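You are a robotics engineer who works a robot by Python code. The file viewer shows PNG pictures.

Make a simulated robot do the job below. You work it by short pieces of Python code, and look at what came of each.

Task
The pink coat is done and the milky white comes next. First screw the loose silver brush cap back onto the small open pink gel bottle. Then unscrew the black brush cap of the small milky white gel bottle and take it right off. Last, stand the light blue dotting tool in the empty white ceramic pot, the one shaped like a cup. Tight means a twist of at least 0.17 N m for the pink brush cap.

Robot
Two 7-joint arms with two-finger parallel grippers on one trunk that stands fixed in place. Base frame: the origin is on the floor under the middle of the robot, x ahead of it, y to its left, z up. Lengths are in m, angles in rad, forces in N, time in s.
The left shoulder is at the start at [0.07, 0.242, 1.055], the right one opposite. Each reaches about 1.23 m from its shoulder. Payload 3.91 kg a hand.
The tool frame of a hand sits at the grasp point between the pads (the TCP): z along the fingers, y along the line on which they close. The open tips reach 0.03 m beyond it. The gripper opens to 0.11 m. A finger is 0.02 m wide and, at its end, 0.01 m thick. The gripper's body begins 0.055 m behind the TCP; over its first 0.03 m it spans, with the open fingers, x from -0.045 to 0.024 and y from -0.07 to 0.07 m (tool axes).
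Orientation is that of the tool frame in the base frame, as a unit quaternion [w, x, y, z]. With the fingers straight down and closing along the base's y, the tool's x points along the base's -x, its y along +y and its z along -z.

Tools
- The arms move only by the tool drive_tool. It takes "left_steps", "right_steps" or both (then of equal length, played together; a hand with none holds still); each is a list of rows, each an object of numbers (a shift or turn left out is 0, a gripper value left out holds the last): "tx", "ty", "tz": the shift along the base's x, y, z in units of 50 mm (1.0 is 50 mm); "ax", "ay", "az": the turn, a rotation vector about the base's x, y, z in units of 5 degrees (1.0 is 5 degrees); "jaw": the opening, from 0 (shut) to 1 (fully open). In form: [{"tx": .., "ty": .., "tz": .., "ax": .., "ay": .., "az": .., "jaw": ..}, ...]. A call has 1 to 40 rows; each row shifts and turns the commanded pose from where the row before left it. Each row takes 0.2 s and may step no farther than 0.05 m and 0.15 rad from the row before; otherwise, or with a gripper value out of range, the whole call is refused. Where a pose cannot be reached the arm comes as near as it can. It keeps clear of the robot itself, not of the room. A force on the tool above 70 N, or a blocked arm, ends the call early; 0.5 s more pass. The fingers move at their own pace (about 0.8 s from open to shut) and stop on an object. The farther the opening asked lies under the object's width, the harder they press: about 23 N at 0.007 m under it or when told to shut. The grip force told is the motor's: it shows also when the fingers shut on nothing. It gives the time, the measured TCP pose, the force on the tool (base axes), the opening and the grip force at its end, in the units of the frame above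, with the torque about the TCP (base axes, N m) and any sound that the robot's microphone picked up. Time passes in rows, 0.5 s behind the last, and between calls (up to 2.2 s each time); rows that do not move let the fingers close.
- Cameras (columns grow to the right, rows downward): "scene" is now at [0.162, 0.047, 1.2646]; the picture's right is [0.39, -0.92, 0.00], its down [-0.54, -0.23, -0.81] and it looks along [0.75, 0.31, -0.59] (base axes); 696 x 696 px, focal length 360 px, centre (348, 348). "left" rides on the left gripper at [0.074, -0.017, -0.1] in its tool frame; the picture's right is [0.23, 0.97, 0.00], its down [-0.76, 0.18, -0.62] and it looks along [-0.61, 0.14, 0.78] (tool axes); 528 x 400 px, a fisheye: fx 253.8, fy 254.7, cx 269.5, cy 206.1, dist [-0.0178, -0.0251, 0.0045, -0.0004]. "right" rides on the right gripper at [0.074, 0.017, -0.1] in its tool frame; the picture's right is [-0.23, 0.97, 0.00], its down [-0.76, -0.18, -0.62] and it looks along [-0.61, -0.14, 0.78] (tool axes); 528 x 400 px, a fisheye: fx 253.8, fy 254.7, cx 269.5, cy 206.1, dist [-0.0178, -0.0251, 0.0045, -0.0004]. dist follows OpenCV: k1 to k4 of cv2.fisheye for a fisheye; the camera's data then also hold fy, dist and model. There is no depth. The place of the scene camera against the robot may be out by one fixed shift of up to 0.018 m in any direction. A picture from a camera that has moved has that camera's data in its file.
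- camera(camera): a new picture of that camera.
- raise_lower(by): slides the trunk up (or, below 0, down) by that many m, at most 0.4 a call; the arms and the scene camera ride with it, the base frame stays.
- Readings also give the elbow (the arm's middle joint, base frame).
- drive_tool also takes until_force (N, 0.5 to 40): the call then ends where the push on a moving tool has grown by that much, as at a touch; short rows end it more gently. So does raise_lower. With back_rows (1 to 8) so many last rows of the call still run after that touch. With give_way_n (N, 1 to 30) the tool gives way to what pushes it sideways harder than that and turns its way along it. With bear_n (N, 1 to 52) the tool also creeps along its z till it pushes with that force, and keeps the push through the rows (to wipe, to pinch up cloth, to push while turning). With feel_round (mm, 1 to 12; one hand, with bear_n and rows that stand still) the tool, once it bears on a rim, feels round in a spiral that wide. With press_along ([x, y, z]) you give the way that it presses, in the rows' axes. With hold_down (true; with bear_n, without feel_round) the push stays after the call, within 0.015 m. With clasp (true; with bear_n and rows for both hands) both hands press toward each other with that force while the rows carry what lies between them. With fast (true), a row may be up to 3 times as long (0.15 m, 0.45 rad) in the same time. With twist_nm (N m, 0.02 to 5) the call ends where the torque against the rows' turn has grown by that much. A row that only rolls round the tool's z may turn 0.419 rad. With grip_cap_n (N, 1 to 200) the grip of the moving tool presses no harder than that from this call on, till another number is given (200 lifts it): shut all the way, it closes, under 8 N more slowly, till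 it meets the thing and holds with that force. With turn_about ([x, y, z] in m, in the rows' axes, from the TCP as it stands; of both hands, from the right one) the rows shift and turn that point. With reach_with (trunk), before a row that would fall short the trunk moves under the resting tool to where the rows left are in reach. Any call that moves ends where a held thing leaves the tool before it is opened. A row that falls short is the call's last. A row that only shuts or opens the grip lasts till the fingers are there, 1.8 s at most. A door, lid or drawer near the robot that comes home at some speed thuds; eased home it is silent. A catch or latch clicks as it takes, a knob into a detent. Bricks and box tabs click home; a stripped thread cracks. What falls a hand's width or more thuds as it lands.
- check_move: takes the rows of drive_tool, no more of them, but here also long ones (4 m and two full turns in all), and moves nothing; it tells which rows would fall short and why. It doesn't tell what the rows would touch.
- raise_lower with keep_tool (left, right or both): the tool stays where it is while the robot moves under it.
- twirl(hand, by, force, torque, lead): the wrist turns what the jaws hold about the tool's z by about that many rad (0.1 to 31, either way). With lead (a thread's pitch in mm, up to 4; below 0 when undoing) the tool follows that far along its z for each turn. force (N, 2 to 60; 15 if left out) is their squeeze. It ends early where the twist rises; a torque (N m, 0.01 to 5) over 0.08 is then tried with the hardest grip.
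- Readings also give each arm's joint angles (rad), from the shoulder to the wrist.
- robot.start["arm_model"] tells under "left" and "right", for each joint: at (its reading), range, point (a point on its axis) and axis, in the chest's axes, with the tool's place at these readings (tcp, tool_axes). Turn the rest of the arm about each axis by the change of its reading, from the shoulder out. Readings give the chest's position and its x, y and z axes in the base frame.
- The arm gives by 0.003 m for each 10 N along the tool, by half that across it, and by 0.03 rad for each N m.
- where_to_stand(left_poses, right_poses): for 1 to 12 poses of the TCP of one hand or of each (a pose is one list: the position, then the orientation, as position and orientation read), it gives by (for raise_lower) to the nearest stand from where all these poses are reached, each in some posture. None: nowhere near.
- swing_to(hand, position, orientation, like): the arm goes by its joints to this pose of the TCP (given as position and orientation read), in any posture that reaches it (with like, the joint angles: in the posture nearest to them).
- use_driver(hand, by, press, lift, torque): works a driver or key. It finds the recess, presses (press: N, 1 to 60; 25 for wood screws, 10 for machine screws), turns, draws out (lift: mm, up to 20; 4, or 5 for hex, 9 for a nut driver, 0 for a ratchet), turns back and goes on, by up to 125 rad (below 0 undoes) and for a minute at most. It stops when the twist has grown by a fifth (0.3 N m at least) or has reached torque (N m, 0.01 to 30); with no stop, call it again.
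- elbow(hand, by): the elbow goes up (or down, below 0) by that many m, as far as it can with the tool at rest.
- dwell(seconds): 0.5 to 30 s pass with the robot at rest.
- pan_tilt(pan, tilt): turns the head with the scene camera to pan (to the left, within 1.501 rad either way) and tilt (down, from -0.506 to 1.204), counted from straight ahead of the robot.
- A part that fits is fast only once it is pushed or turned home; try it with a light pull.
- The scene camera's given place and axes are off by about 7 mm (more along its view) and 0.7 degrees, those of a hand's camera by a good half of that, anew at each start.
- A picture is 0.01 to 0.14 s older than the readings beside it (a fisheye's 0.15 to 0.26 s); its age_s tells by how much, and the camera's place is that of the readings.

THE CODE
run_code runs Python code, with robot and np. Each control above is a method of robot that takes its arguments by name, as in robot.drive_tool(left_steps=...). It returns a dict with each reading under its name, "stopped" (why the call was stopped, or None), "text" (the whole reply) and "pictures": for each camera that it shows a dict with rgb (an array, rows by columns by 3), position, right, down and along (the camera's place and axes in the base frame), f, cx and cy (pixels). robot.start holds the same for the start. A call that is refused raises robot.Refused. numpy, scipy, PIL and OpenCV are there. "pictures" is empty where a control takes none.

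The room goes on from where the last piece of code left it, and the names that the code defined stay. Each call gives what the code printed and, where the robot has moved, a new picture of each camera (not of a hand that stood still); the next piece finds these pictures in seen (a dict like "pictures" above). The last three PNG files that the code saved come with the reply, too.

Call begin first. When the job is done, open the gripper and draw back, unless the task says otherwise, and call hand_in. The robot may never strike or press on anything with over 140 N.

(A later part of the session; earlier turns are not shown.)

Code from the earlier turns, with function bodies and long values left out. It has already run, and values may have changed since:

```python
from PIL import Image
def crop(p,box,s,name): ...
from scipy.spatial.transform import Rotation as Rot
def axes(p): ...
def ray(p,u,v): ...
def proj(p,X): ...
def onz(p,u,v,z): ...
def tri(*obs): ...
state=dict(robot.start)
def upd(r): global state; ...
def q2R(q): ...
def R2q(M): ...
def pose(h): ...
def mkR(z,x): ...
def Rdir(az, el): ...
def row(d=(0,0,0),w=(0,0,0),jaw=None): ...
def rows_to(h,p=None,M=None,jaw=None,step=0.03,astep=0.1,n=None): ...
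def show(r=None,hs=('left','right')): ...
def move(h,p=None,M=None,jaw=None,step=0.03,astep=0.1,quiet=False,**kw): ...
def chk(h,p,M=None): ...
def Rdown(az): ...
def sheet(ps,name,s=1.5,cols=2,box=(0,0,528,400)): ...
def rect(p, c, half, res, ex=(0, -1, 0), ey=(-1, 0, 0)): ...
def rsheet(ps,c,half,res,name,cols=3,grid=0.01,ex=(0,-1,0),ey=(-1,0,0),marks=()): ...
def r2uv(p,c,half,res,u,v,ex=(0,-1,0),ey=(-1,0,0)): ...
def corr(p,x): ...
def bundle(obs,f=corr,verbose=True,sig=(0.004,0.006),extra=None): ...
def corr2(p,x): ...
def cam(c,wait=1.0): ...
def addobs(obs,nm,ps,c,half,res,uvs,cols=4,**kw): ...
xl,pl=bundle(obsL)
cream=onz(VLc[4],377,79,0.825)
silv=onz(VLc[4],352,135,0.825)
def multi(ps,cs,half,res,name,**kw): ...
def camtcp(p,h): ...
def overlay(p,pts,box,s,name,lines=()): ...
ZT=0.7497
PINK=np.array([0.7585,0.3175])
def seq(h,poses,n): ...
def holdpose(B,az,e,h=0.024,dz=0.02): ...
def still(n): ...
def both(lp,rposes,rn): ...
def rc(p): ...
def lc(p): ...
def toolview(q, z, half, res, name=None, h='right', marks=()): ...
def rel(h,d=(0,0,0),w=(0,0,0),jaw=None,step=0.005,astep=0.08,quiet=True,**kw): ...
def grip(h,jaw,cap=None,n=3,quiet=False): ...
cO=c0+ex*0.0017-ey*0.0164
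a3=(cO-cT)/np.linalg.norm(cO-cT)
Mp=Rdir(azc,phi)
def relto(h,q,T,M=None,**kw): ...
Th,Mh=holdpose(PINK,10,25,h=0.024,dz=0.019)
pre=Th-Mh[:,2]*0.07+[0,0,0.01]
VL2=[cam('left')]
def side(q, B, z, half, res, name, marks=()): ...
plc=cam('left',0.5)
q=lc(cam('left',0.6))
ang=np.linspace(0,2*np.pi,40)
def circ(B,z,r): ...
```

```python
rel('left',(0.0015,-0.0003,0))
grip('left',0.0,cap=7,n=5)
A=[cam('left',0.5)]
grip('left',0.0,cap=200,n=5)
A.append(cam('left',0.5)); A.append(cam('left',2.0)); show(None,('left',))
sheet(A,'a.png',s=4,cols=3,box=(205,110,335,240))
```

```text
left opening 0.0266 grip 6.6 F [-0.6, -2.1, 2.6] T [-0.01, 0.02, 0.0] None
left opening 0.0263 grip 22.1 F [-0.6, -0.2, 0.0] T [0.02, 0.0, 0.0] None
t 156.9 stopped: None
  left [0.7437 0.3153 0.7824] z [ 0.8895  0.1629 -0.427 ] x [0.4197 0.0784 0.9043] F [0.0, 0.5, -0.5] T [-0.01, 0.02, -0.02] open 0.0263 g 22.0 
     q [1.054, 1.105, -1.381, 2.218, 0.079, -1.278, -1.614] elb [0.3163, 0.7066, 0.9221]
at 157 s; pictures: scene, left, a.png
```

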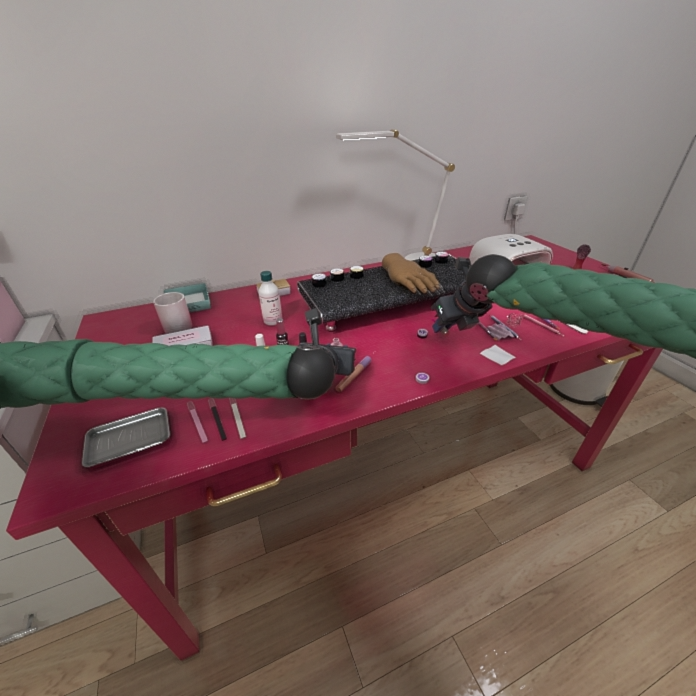

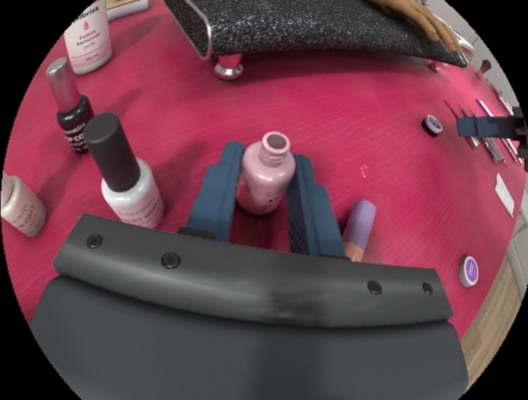

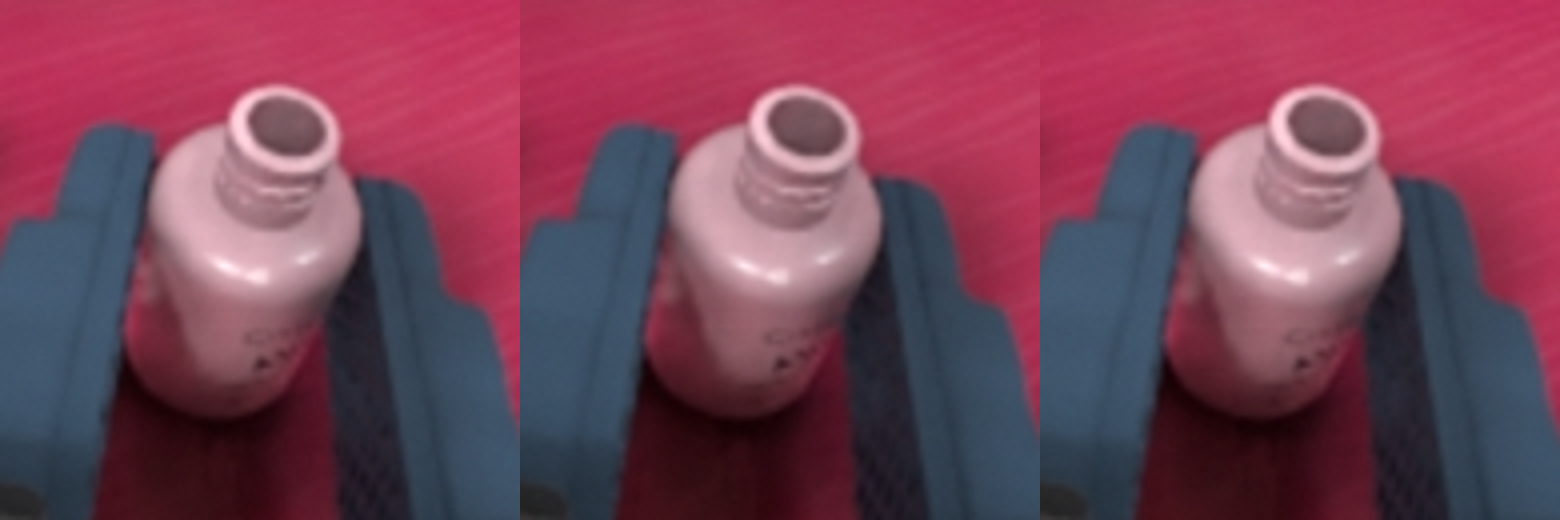

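```python
def Rlean(azh,phi):
    a=np.radians(azh); f=np.radians(phi); h=np.array([np.cos(a),np.sin(a),0]); dn=np.array([0,0,-1.])
    return mkR(np.cos(f)*dn-np.sin(f)*h,np.sin(f)*dn+np.cos(f)*h)
Mi=Rlean(-50,55)
# cap rim centre in the tool frame, from the grip
rim_t=Mp.T@(np.r_[cO[:2]+a3[:2]*0.001,ZT+0.0086]-np.array([0.9217,0.1141,0.7808])); print(rim_t)
Ti=np.r_[PINK,0.8015+0.035+0.012]-Mi@rim_t; print(Ti)
path=[([0.88,0.10,0.88],Mp),([0.86,0.14,0.91],Rdown(42)),([0.84,0.18,0.91],Rdown(-50)),([0.82,0.23,0.89],Mi),(Ti,Mi),(Ti-[0,0,0.055],Mi)]
t=robot.check_move(right_steps=seq('right',path,[4,4,8,8,4,4]))['text']; print(t)
if t=='every row is in reach':
    for p,M in path[:4]: move('right',p,M,step=0.02,astep=0.09,quiet=True)
    show()
```

```text
[0.0049 0.0002 0.0309]
[0.7731 0.3004 0.8703]
every row is in reach
t 168.5 stopped: None
  left [0.7437 0.3154 0.7824] z [ 0.8895  0.1629 -0.427 ] x [0.4197 0.0784 0.9043] F [0.3, 0.3, -0.4] T [0.03, 0.02, -0.01] open 0.0263 g 22.1 
     q [1.056, 1.105, -1.377, 2.22, 0.082, -1.281, -1.618] elb [0.3124, 0.7105, 0.9244]
  right [0.8213 0.2308 0.8892] z [-0.5289  0.6257 -0.5734] x [ 0.3688 -0.439  -0.8193] F [0.5, -0.9, -0.2] T [0.0, -0.02, 0.02] open 0.0169 g 6.6 
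     q [1.382, 0.141, -1.325, 1.154, -0.913, 1.414, 1.822] elb [0.6033, -0.2862, 0.9591]
at 168 s; pictures: scene, right
```

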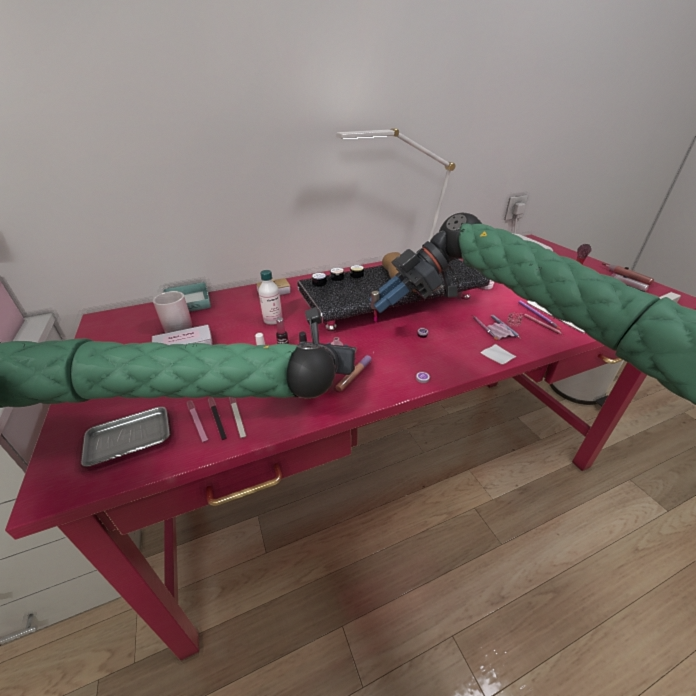

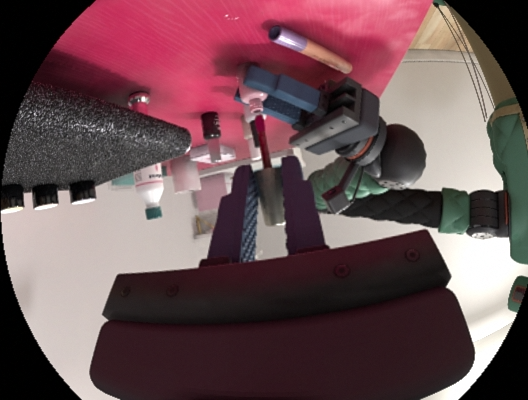

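```python
move('right',Ti+[0.015,-0.018,0.005],Mi,step=0.015,quiet=True)
move('right',Ti,Mi,step=0.006,until_force=4)
def look(z=0.825,half=0.05,res=0.000125,B=None,wait=0.8,name='a.png'):
    B=PINK if B is None else B
    ql=lc(cam('left',wait)); qr=rc(cam('right',0))
    exl=side(ql,B,z,half,res,'t1.jpg'); exr=side(qr,B,z,half,res,'t2.jpg')
    Image.fromarray(np.hstack([np.array(Image.open('t1.jpg')),np.array(Image.open('t2.jpg'))])).save(name)
    print('exl',exl,'exr',exr,'Tr',qr['T'],qr['tcp'],'F',state['right_force'],'FL',state['left_force'])
    return ql,qr,exl,exr
ql,qr,exl,exr=look()
```

```text
t 171.2 stopped: None
  right [0.772  0.2996 0.8706] z [-0.5305  0.6303 -0.5668] x [ 0.3638 -0.4347 -0.8238] F [-0.1, -0.8, 0.3] T [-0.02, 0.0, 0.0] open 0.0169 g 6.5 
     q [1.36, 0.077, -1.354, 1.204, -0.939, 1.312, 1.883] elb [0.6027, -0.2482, 0.9453]
exl [ 0.0206 -0.9998  0.    ] exr [ 0.8426  0.5385 -0.    ] Tr [0.7733 0.299  0.8717] [0.7721 0.2994 0.8705] F [-0.3, 0.1, -0.2] FL [-0.2, -0.1, -0.4]
at 172 s; pictures: scene, right, a.png
```

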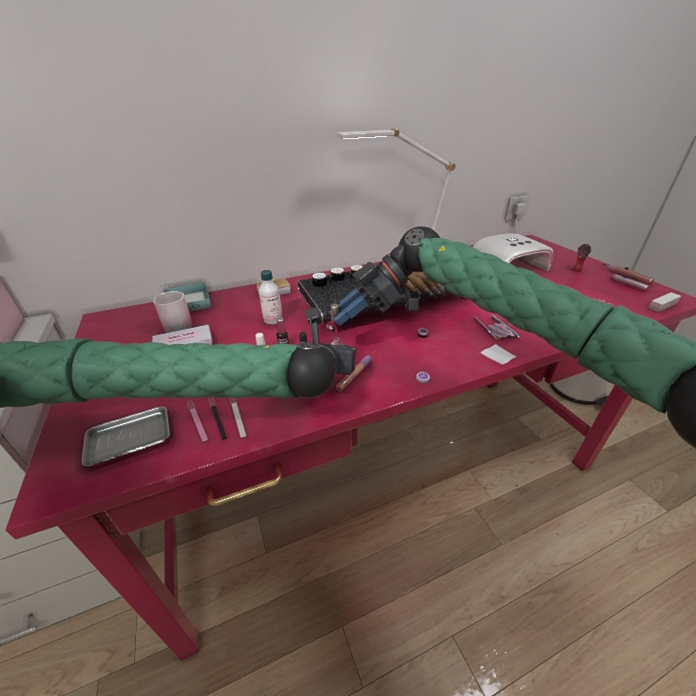

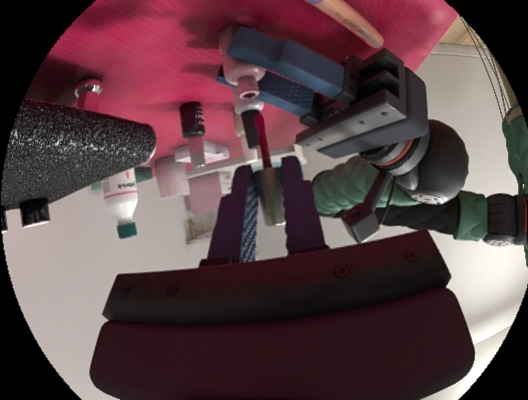

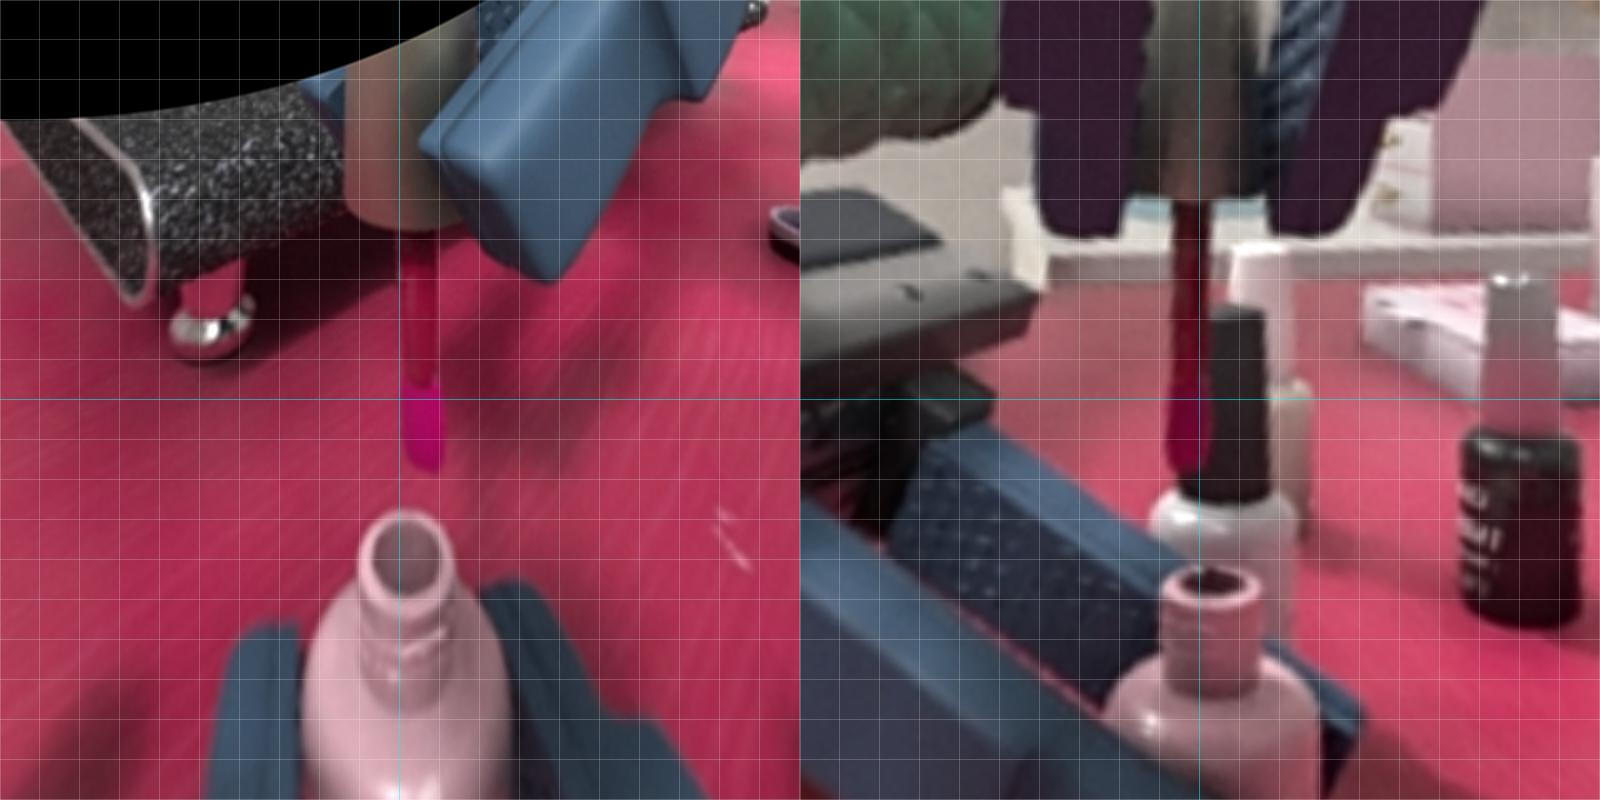

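```python
def about(h,pt_t,d=(0,0,0),w=(0,0,0),**kw):
    M=pose(h)[1]; r=M@np.array(pt_t); Rw=Rot.from_rotvec(w).as_matrix()
    return rel(h,np.array(d)+r-Rw@r,w,**kw)
about('right',rim_t,(0.0013,0.0009,-0.008),(0.042,-0.013,0),step=0.002,astep=0.015)
ql,qr,exl,exr=look()
```

```text
exl [ 0.0206 -0.9998  0.    ] exr [ 0.837   0.5472 -0.    ] Tr [0.7739 0.2999 0.8629] [0.7733 0.3011 0.8629] F [-0.3, 0.4, -0.1] FL [-0.6, 0.9, -0.9]
at 174 s; pictures: scene, right, a.png
```

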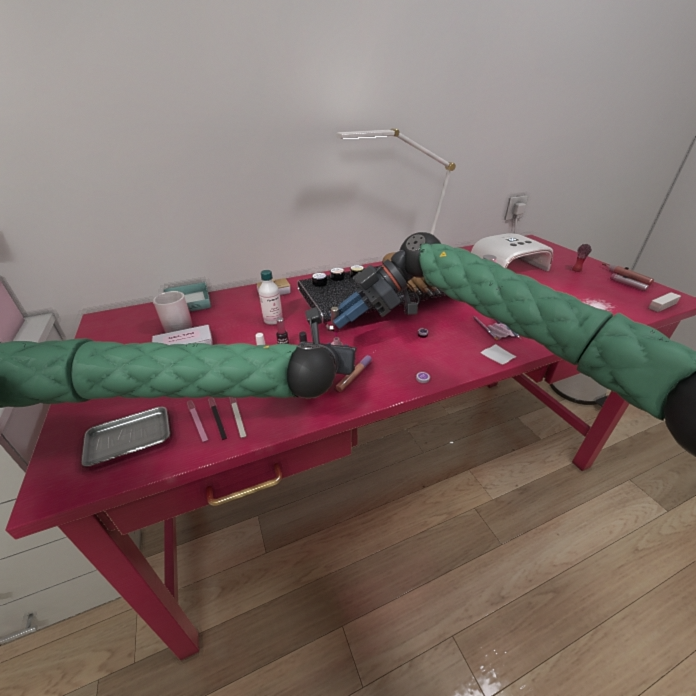

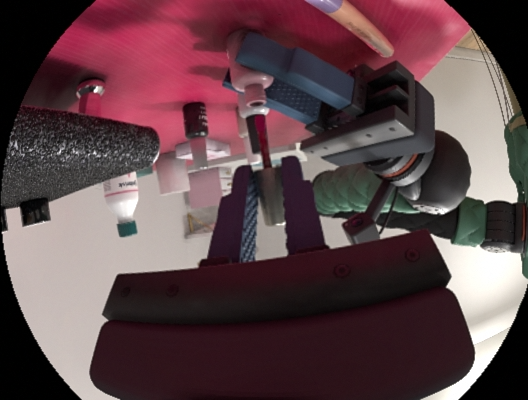

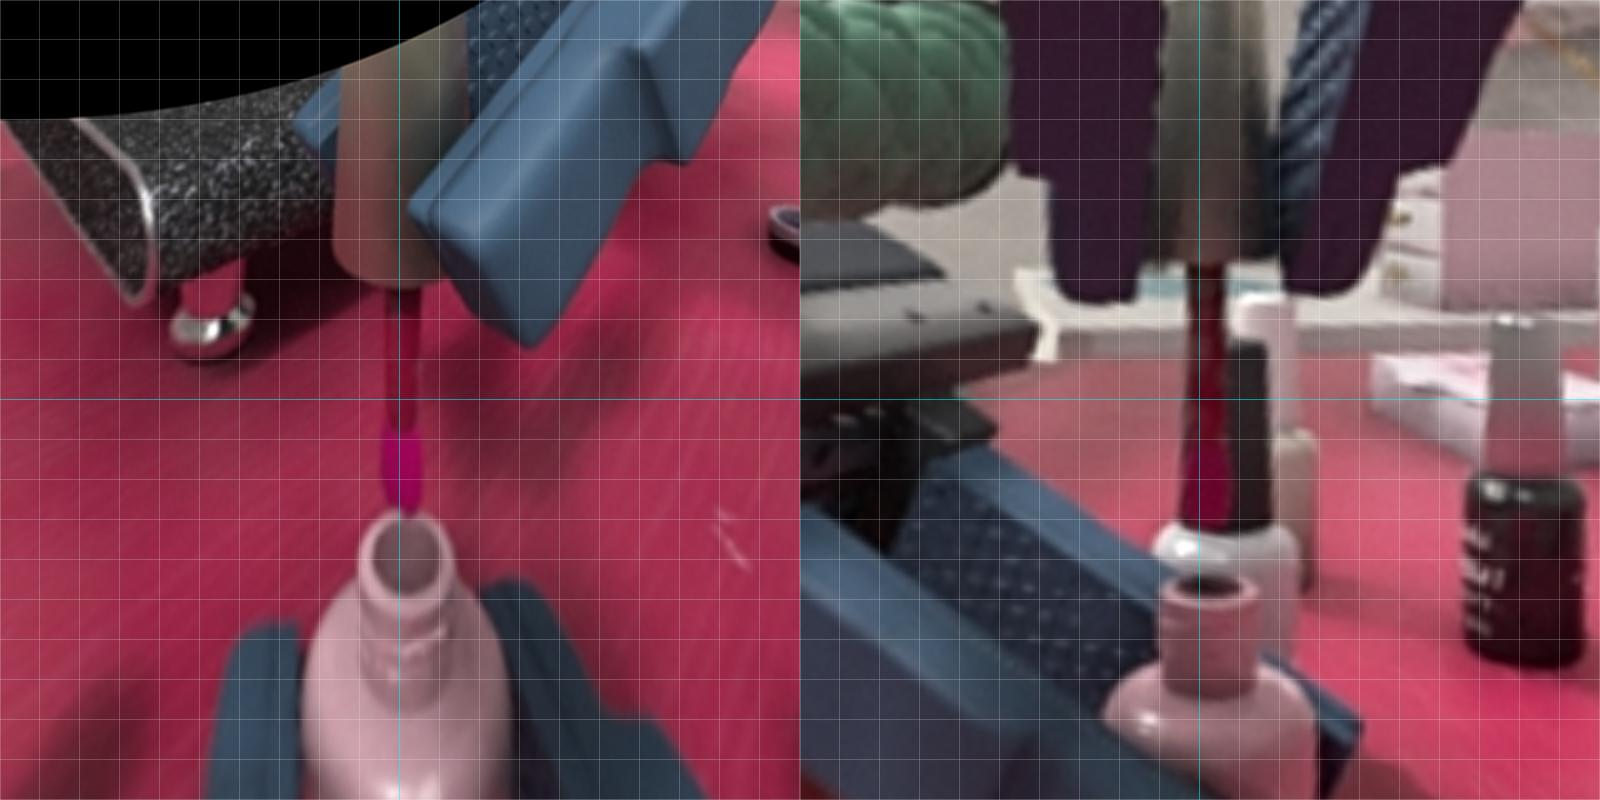

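```python
rel('right',(0.0006,-0.0005,-0.002),step=0.002)
rel('right',(0,0,-0.026),step=0.002,until_force=2.5,quiet=False)
ql,qr,exl,exr=look(z=0.815,half=0.04,res=0.0001)
```

```text
t 177.9 stopped: None
  right [0.7739 0.3015 0.8349] z [-0.5244  0.6483 -0.5521] x [ 0.3769 -0.4047 -0.8332] F [-0.1, 0.3, -0.7] T [-0.01, -0.03, 0.01] open 0.0169 g 6.8 
     q [1.314, 0.079, -1.358, 1.192, -0.953, 1.285, 1.817] elb [0.5965, -0.2455, 0.9217]
exl [ 0.0206 -0.9998  0.    ] exr [ 0.8353  0.5498 -0.    ] Tr [0.7749 0.2992 0.8361] [0.774  0.3014 0.8351] F [-0.1, 0.5, -0.2] FL [0.1, 0.1, -0.7]
at 179 s; pictures: scene, right, a.png
```

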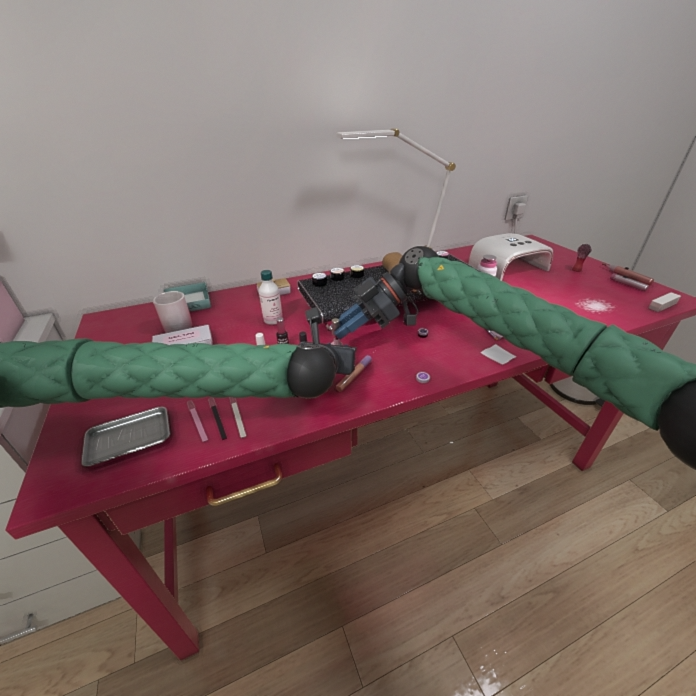

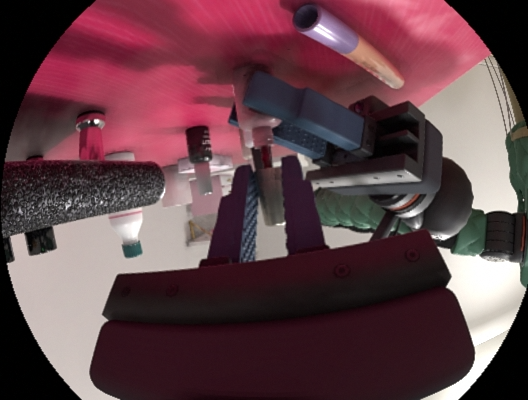

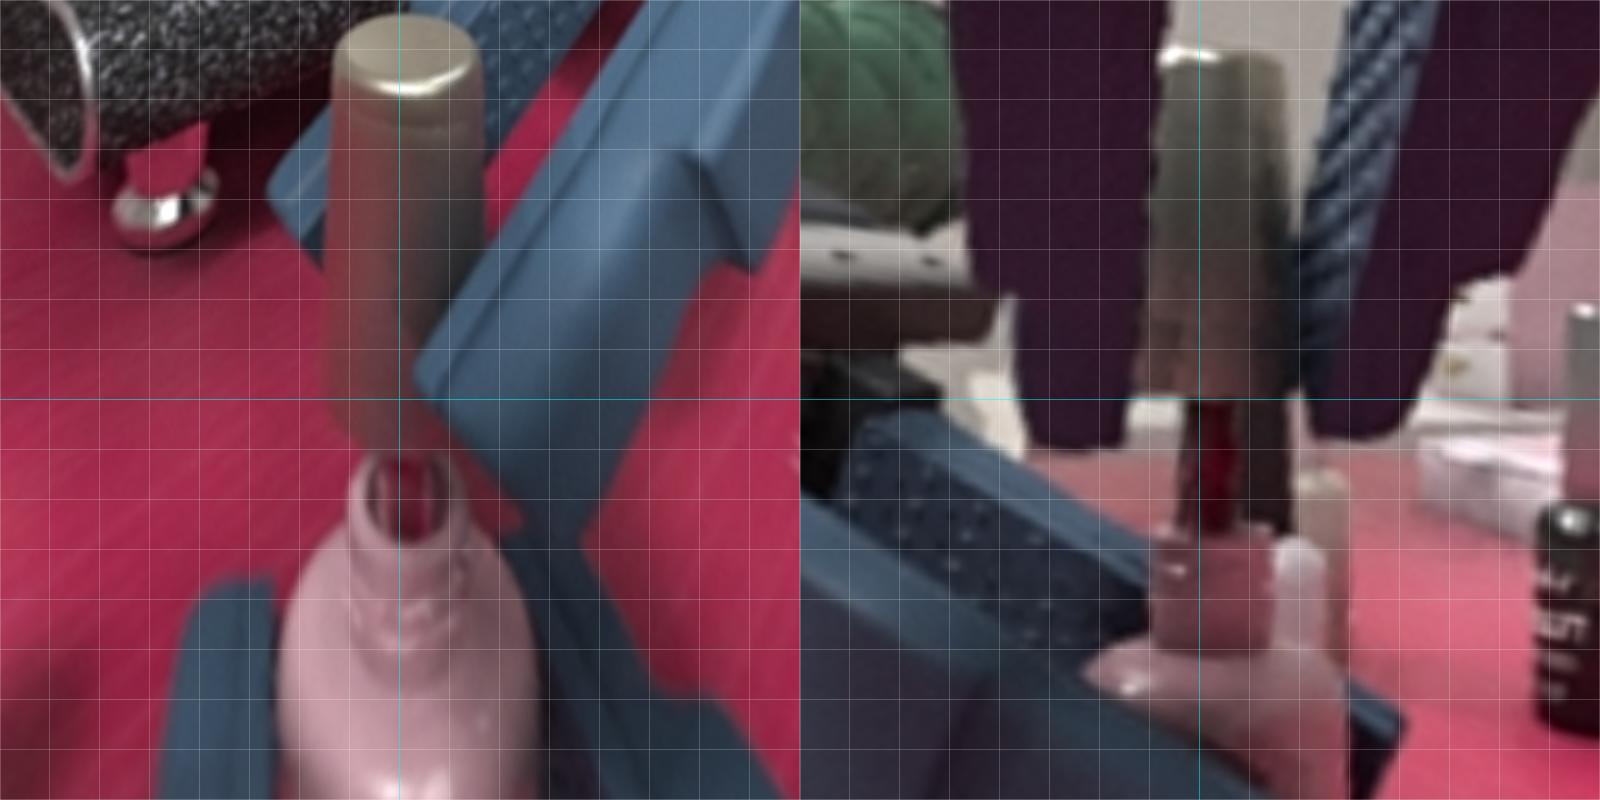

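```python
rel('right',(0,0,-0.012),step=0.002,until_force=2.5)
rel('right',(0,0,-0.012),step=0.001,until_force=2.0,quiet=False)
ql,qr,exl,exr=look(z=0.805,half=0.04,res=0.0001)
```

```text
STOP stopped in row 10 (right hand): the force on the tool changed by as much as was asked (hand on the other arm); the commanded pose now lies on the row's line, as far along as the tool got
t 182.7 stopped: stopped in row 10 (right hand): the force on the tool changed by as much as was asked (hand on the other arm); the commanded pose now lies on the row's line, as far along as the tool got
  right [0.7748 0.2992 0.8157] z [-0.5249  0.6509 -0.5484] x [ 0.3728 -0.4033 -0.8357] F [0.8, -0.7, 0.6] T [-0.07, 0.02, -0.05] open 0.017 g 7.2 
     q [1.299, 0.075, -1.367, 1.182, -0.96, 1.279, 1.799] elb [0.5944, -0.2472, 0.9139]
exl [ 0.0192 -0.9998  0.    ] exr [ 0.8351  0.5501 -0.    ] Tr [0.7756 0.2985 0.8175] [0.7746 0.2993 0.8158] F [0.7, -0.5, 0.2] FL [-1.0, 0.2, -0.6]
at 183 s; pictures: scene, right, a.png
```

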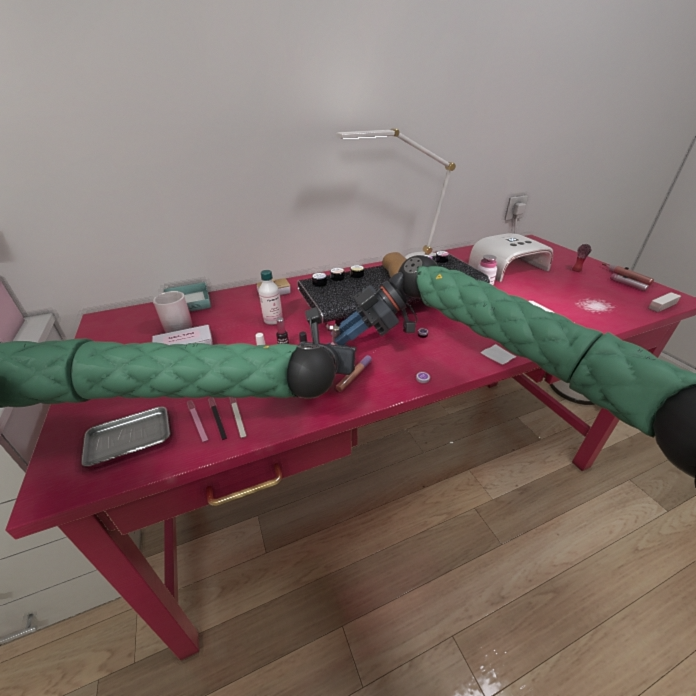

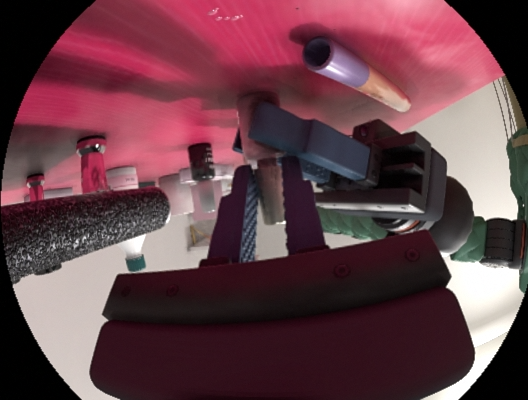

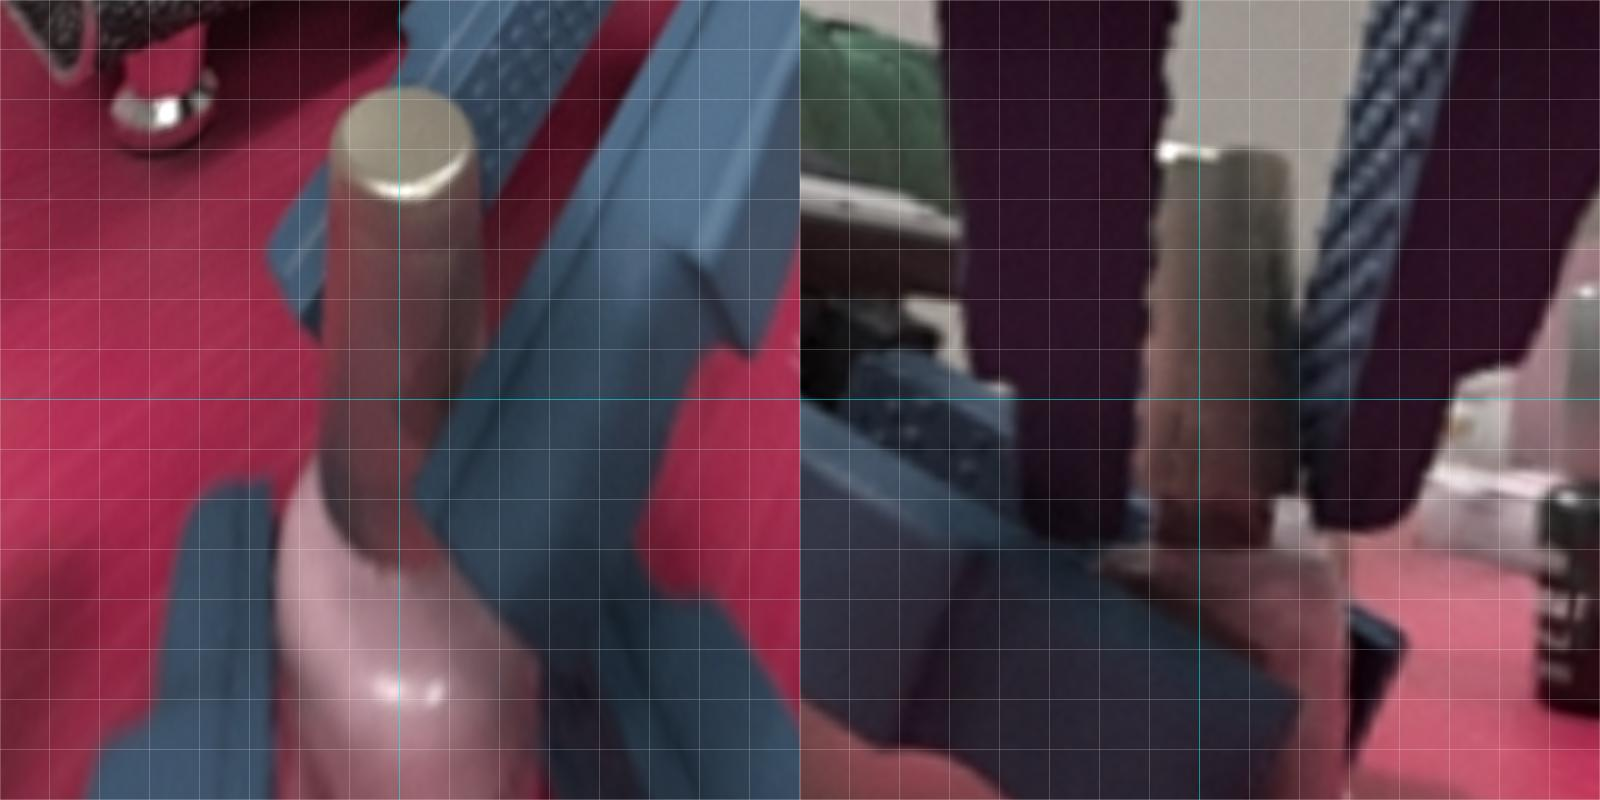

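```python
rel('right',(0,0,0.002),step=0.001)
grip('right',0.21,n=4)
ql,qr,exl,exr=look(z=0.805,half=0.04,res=0.0001)
```

```text
right opening 0.023 grip 0.1 F [1.1, 1.9, 0.4] T [0.09, 0.0, -0.08] None
exl [ 0.0205 -0.9998  0.    ] exr [ 0.833   0.5533 -0.    ] Tr [0.7769 0.2993 0.8186] [0.7747 0.2999 0.8171] F [2.6, 2.4, 0.6] FL [-2.2, -1.8, -2.0]
at 187 s; pictures: scene, right, a.png
```

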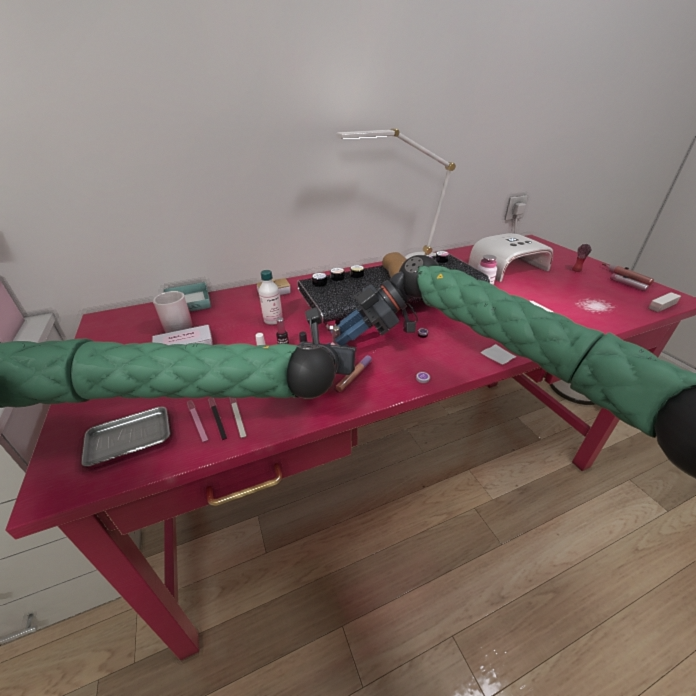

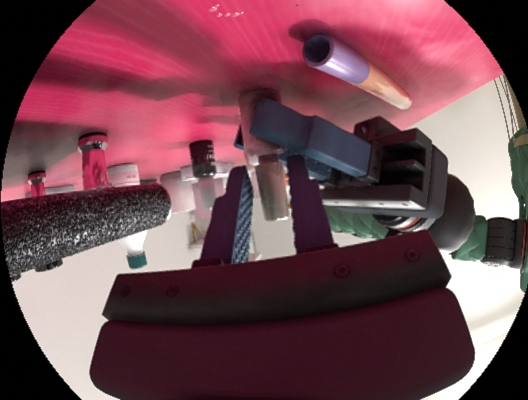

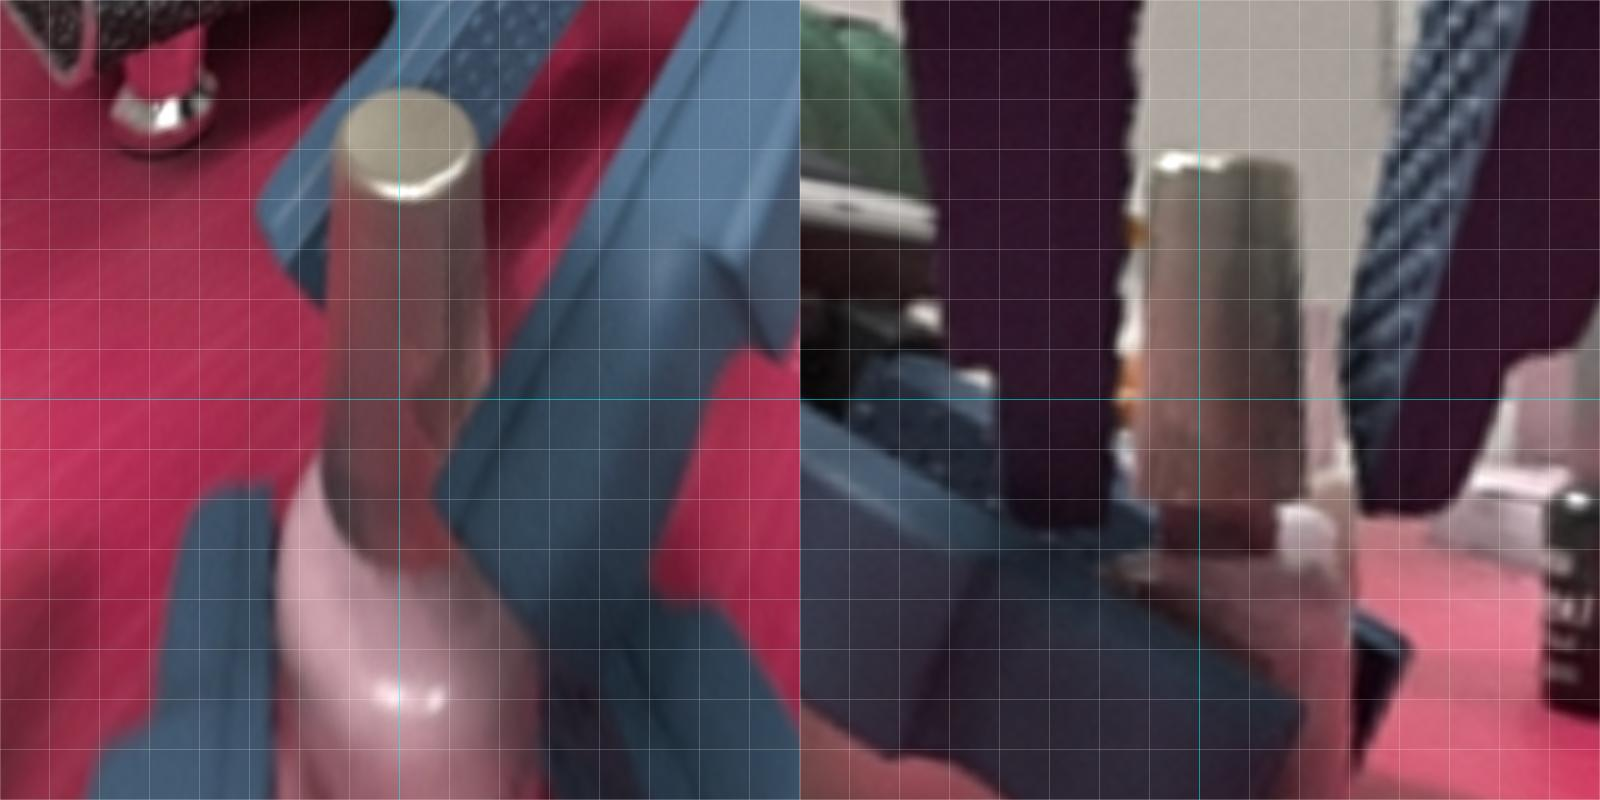

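```python
rel('right',(0.0005,0.0005,0.006),step=0.002)
rel('right',(0.006,-0.007,0.05),step=0.008)
PK=PINK+np.array([0.001,-0.0005])
move('right',np.r_[PK+[0.01,-0.012],0.90],Rdown(-50),step=0.01,astep=0.08,quiet=True)
move('right',np.r_[PK,0.885],Rdown(10),step=0.01,astep=0.1,jaw=0.26)
ql,qr,exl,exr=look(z=0.825,half=0.05,res=0.000125)
print(toolview(qr,0.829,0.03,0.0001,'b.png'))
```

```text
t 195.2 stopped: None
  right [0.7597 0.3169 0.8839] z [-0.0045  0.0056 -1.    ] x [ 0.9852  0.1714 -0.0035] F [0.4, -0.5, 0.1] T [0.02, -0.02, 0.01] open 0.0287 g 0.1 
     q [1.7, -0.072, -1.679, 1.288, -1.415, 1.484, 1.171] elb [0.6022, -0.1667, 1.1168]
exl [ 0.004 -1.     0.   ] exr [ 0.0848  0.9964 -0.    ] Tr [0.7602 0.3164 0.8862] [0.7597 0.3169 0.8838] F [0.3, 0.1, 0.0] FL [-0.3, 0.7, 0.7]
(array([0.76  , 0.3167, 0.829 ]), array([ 0.1734, -0.9849,  0.    ]), array([-0.9849, -0.1734, -0.    ]))
at 196 s; pictures: scene, right, a.png, b.png
```

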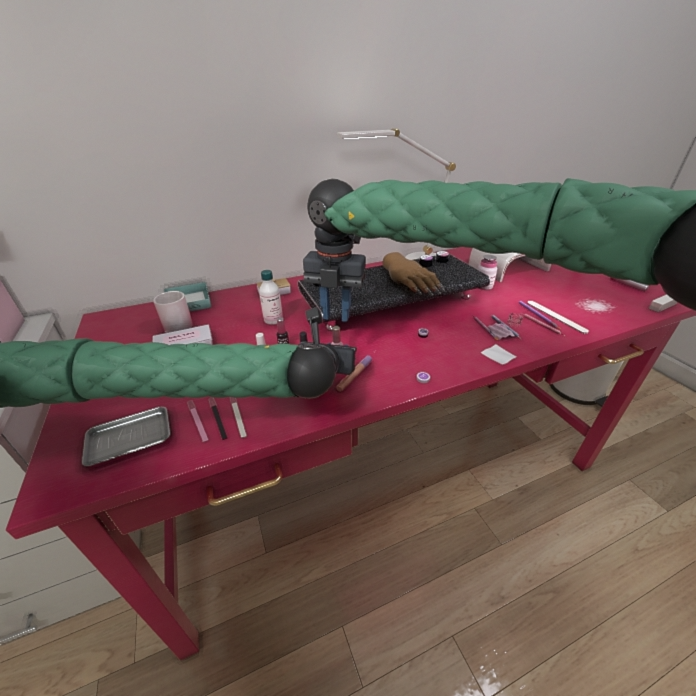

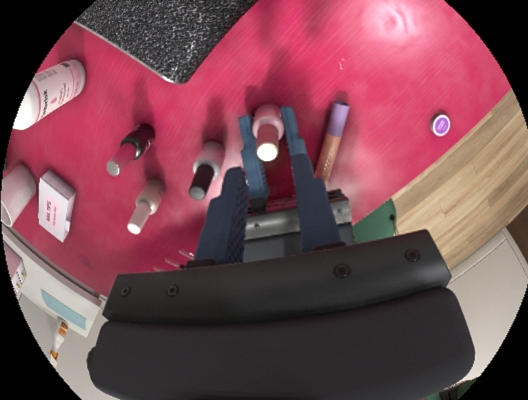

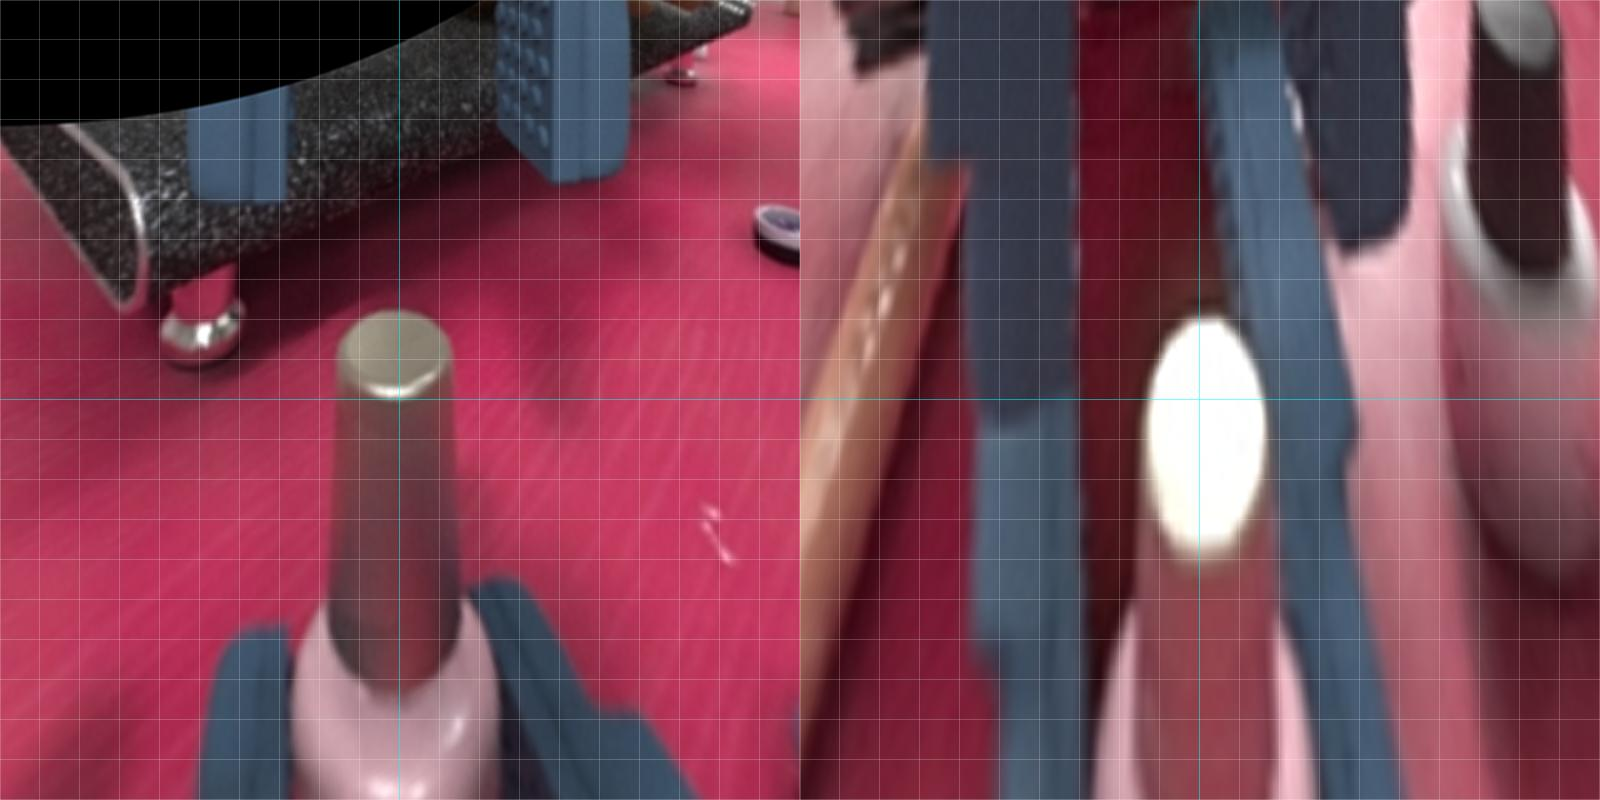

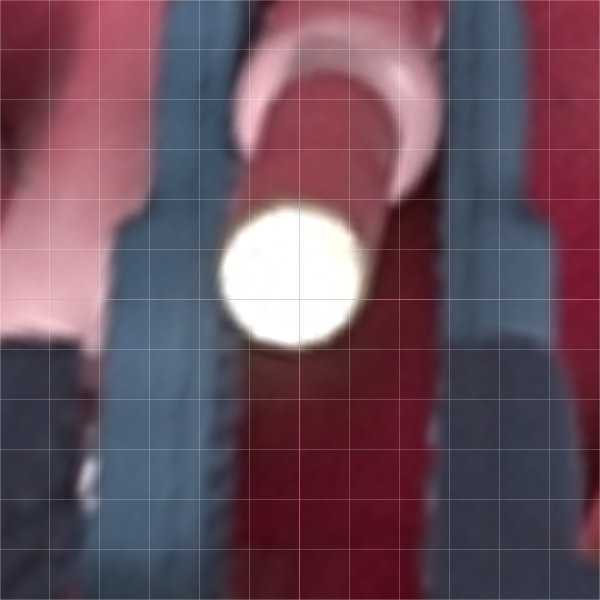

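```python
rel('right',(0.0018,0.001,-0.02),step=0.005)
rel('right',(0,0,-0.028),step=0.003,until_force=3,quiet=False)
PK=np.array([0.7615,0.3175])
ql,qr,exl,exr=look(z=0.815,half=0.04,res=0.0001,B=PK)
print(toolview(qr,0.829,0.03,0.0001,'b.png'))
ps=cam('scene',0); crop(ps,(270,220,400,380),6,'c.png')
```

```text
t 199.8 stopped: None
  right [0.7611 0.3182 0.8361] z [-0.0045  0.0056 -1.    ] x [ 0.9848  0.1734 -0.0035] F [0.5, -1.3, -0.8] T [0.0, -0.04, -0.03] open 0.0287 g 0.1 
     q [1.655, -0.079, -1.714, 1.279, -1.449, 1.442, 1.173] elb [0.6042, -0.1639, 1.0907]
exl [ 0.0038 -1.      0.    ] exr [ 0.0797  0.9968 -0.    ] Tr [0.7624 0.3169 0.8369] [0.7611 0.3181 0.8363] F [0.3, 0.4, -0.9] FL [-0.6, 0.1, 0.0]
(array([0.7624, 0.3169, 0.829 ]), array([ 0.1734, -0.9849,  0.    ]), array([-0.9849, -0.1734, -0.    ]))
at 201 s; pictures: scene, right, a.png, b.png, c.png
```

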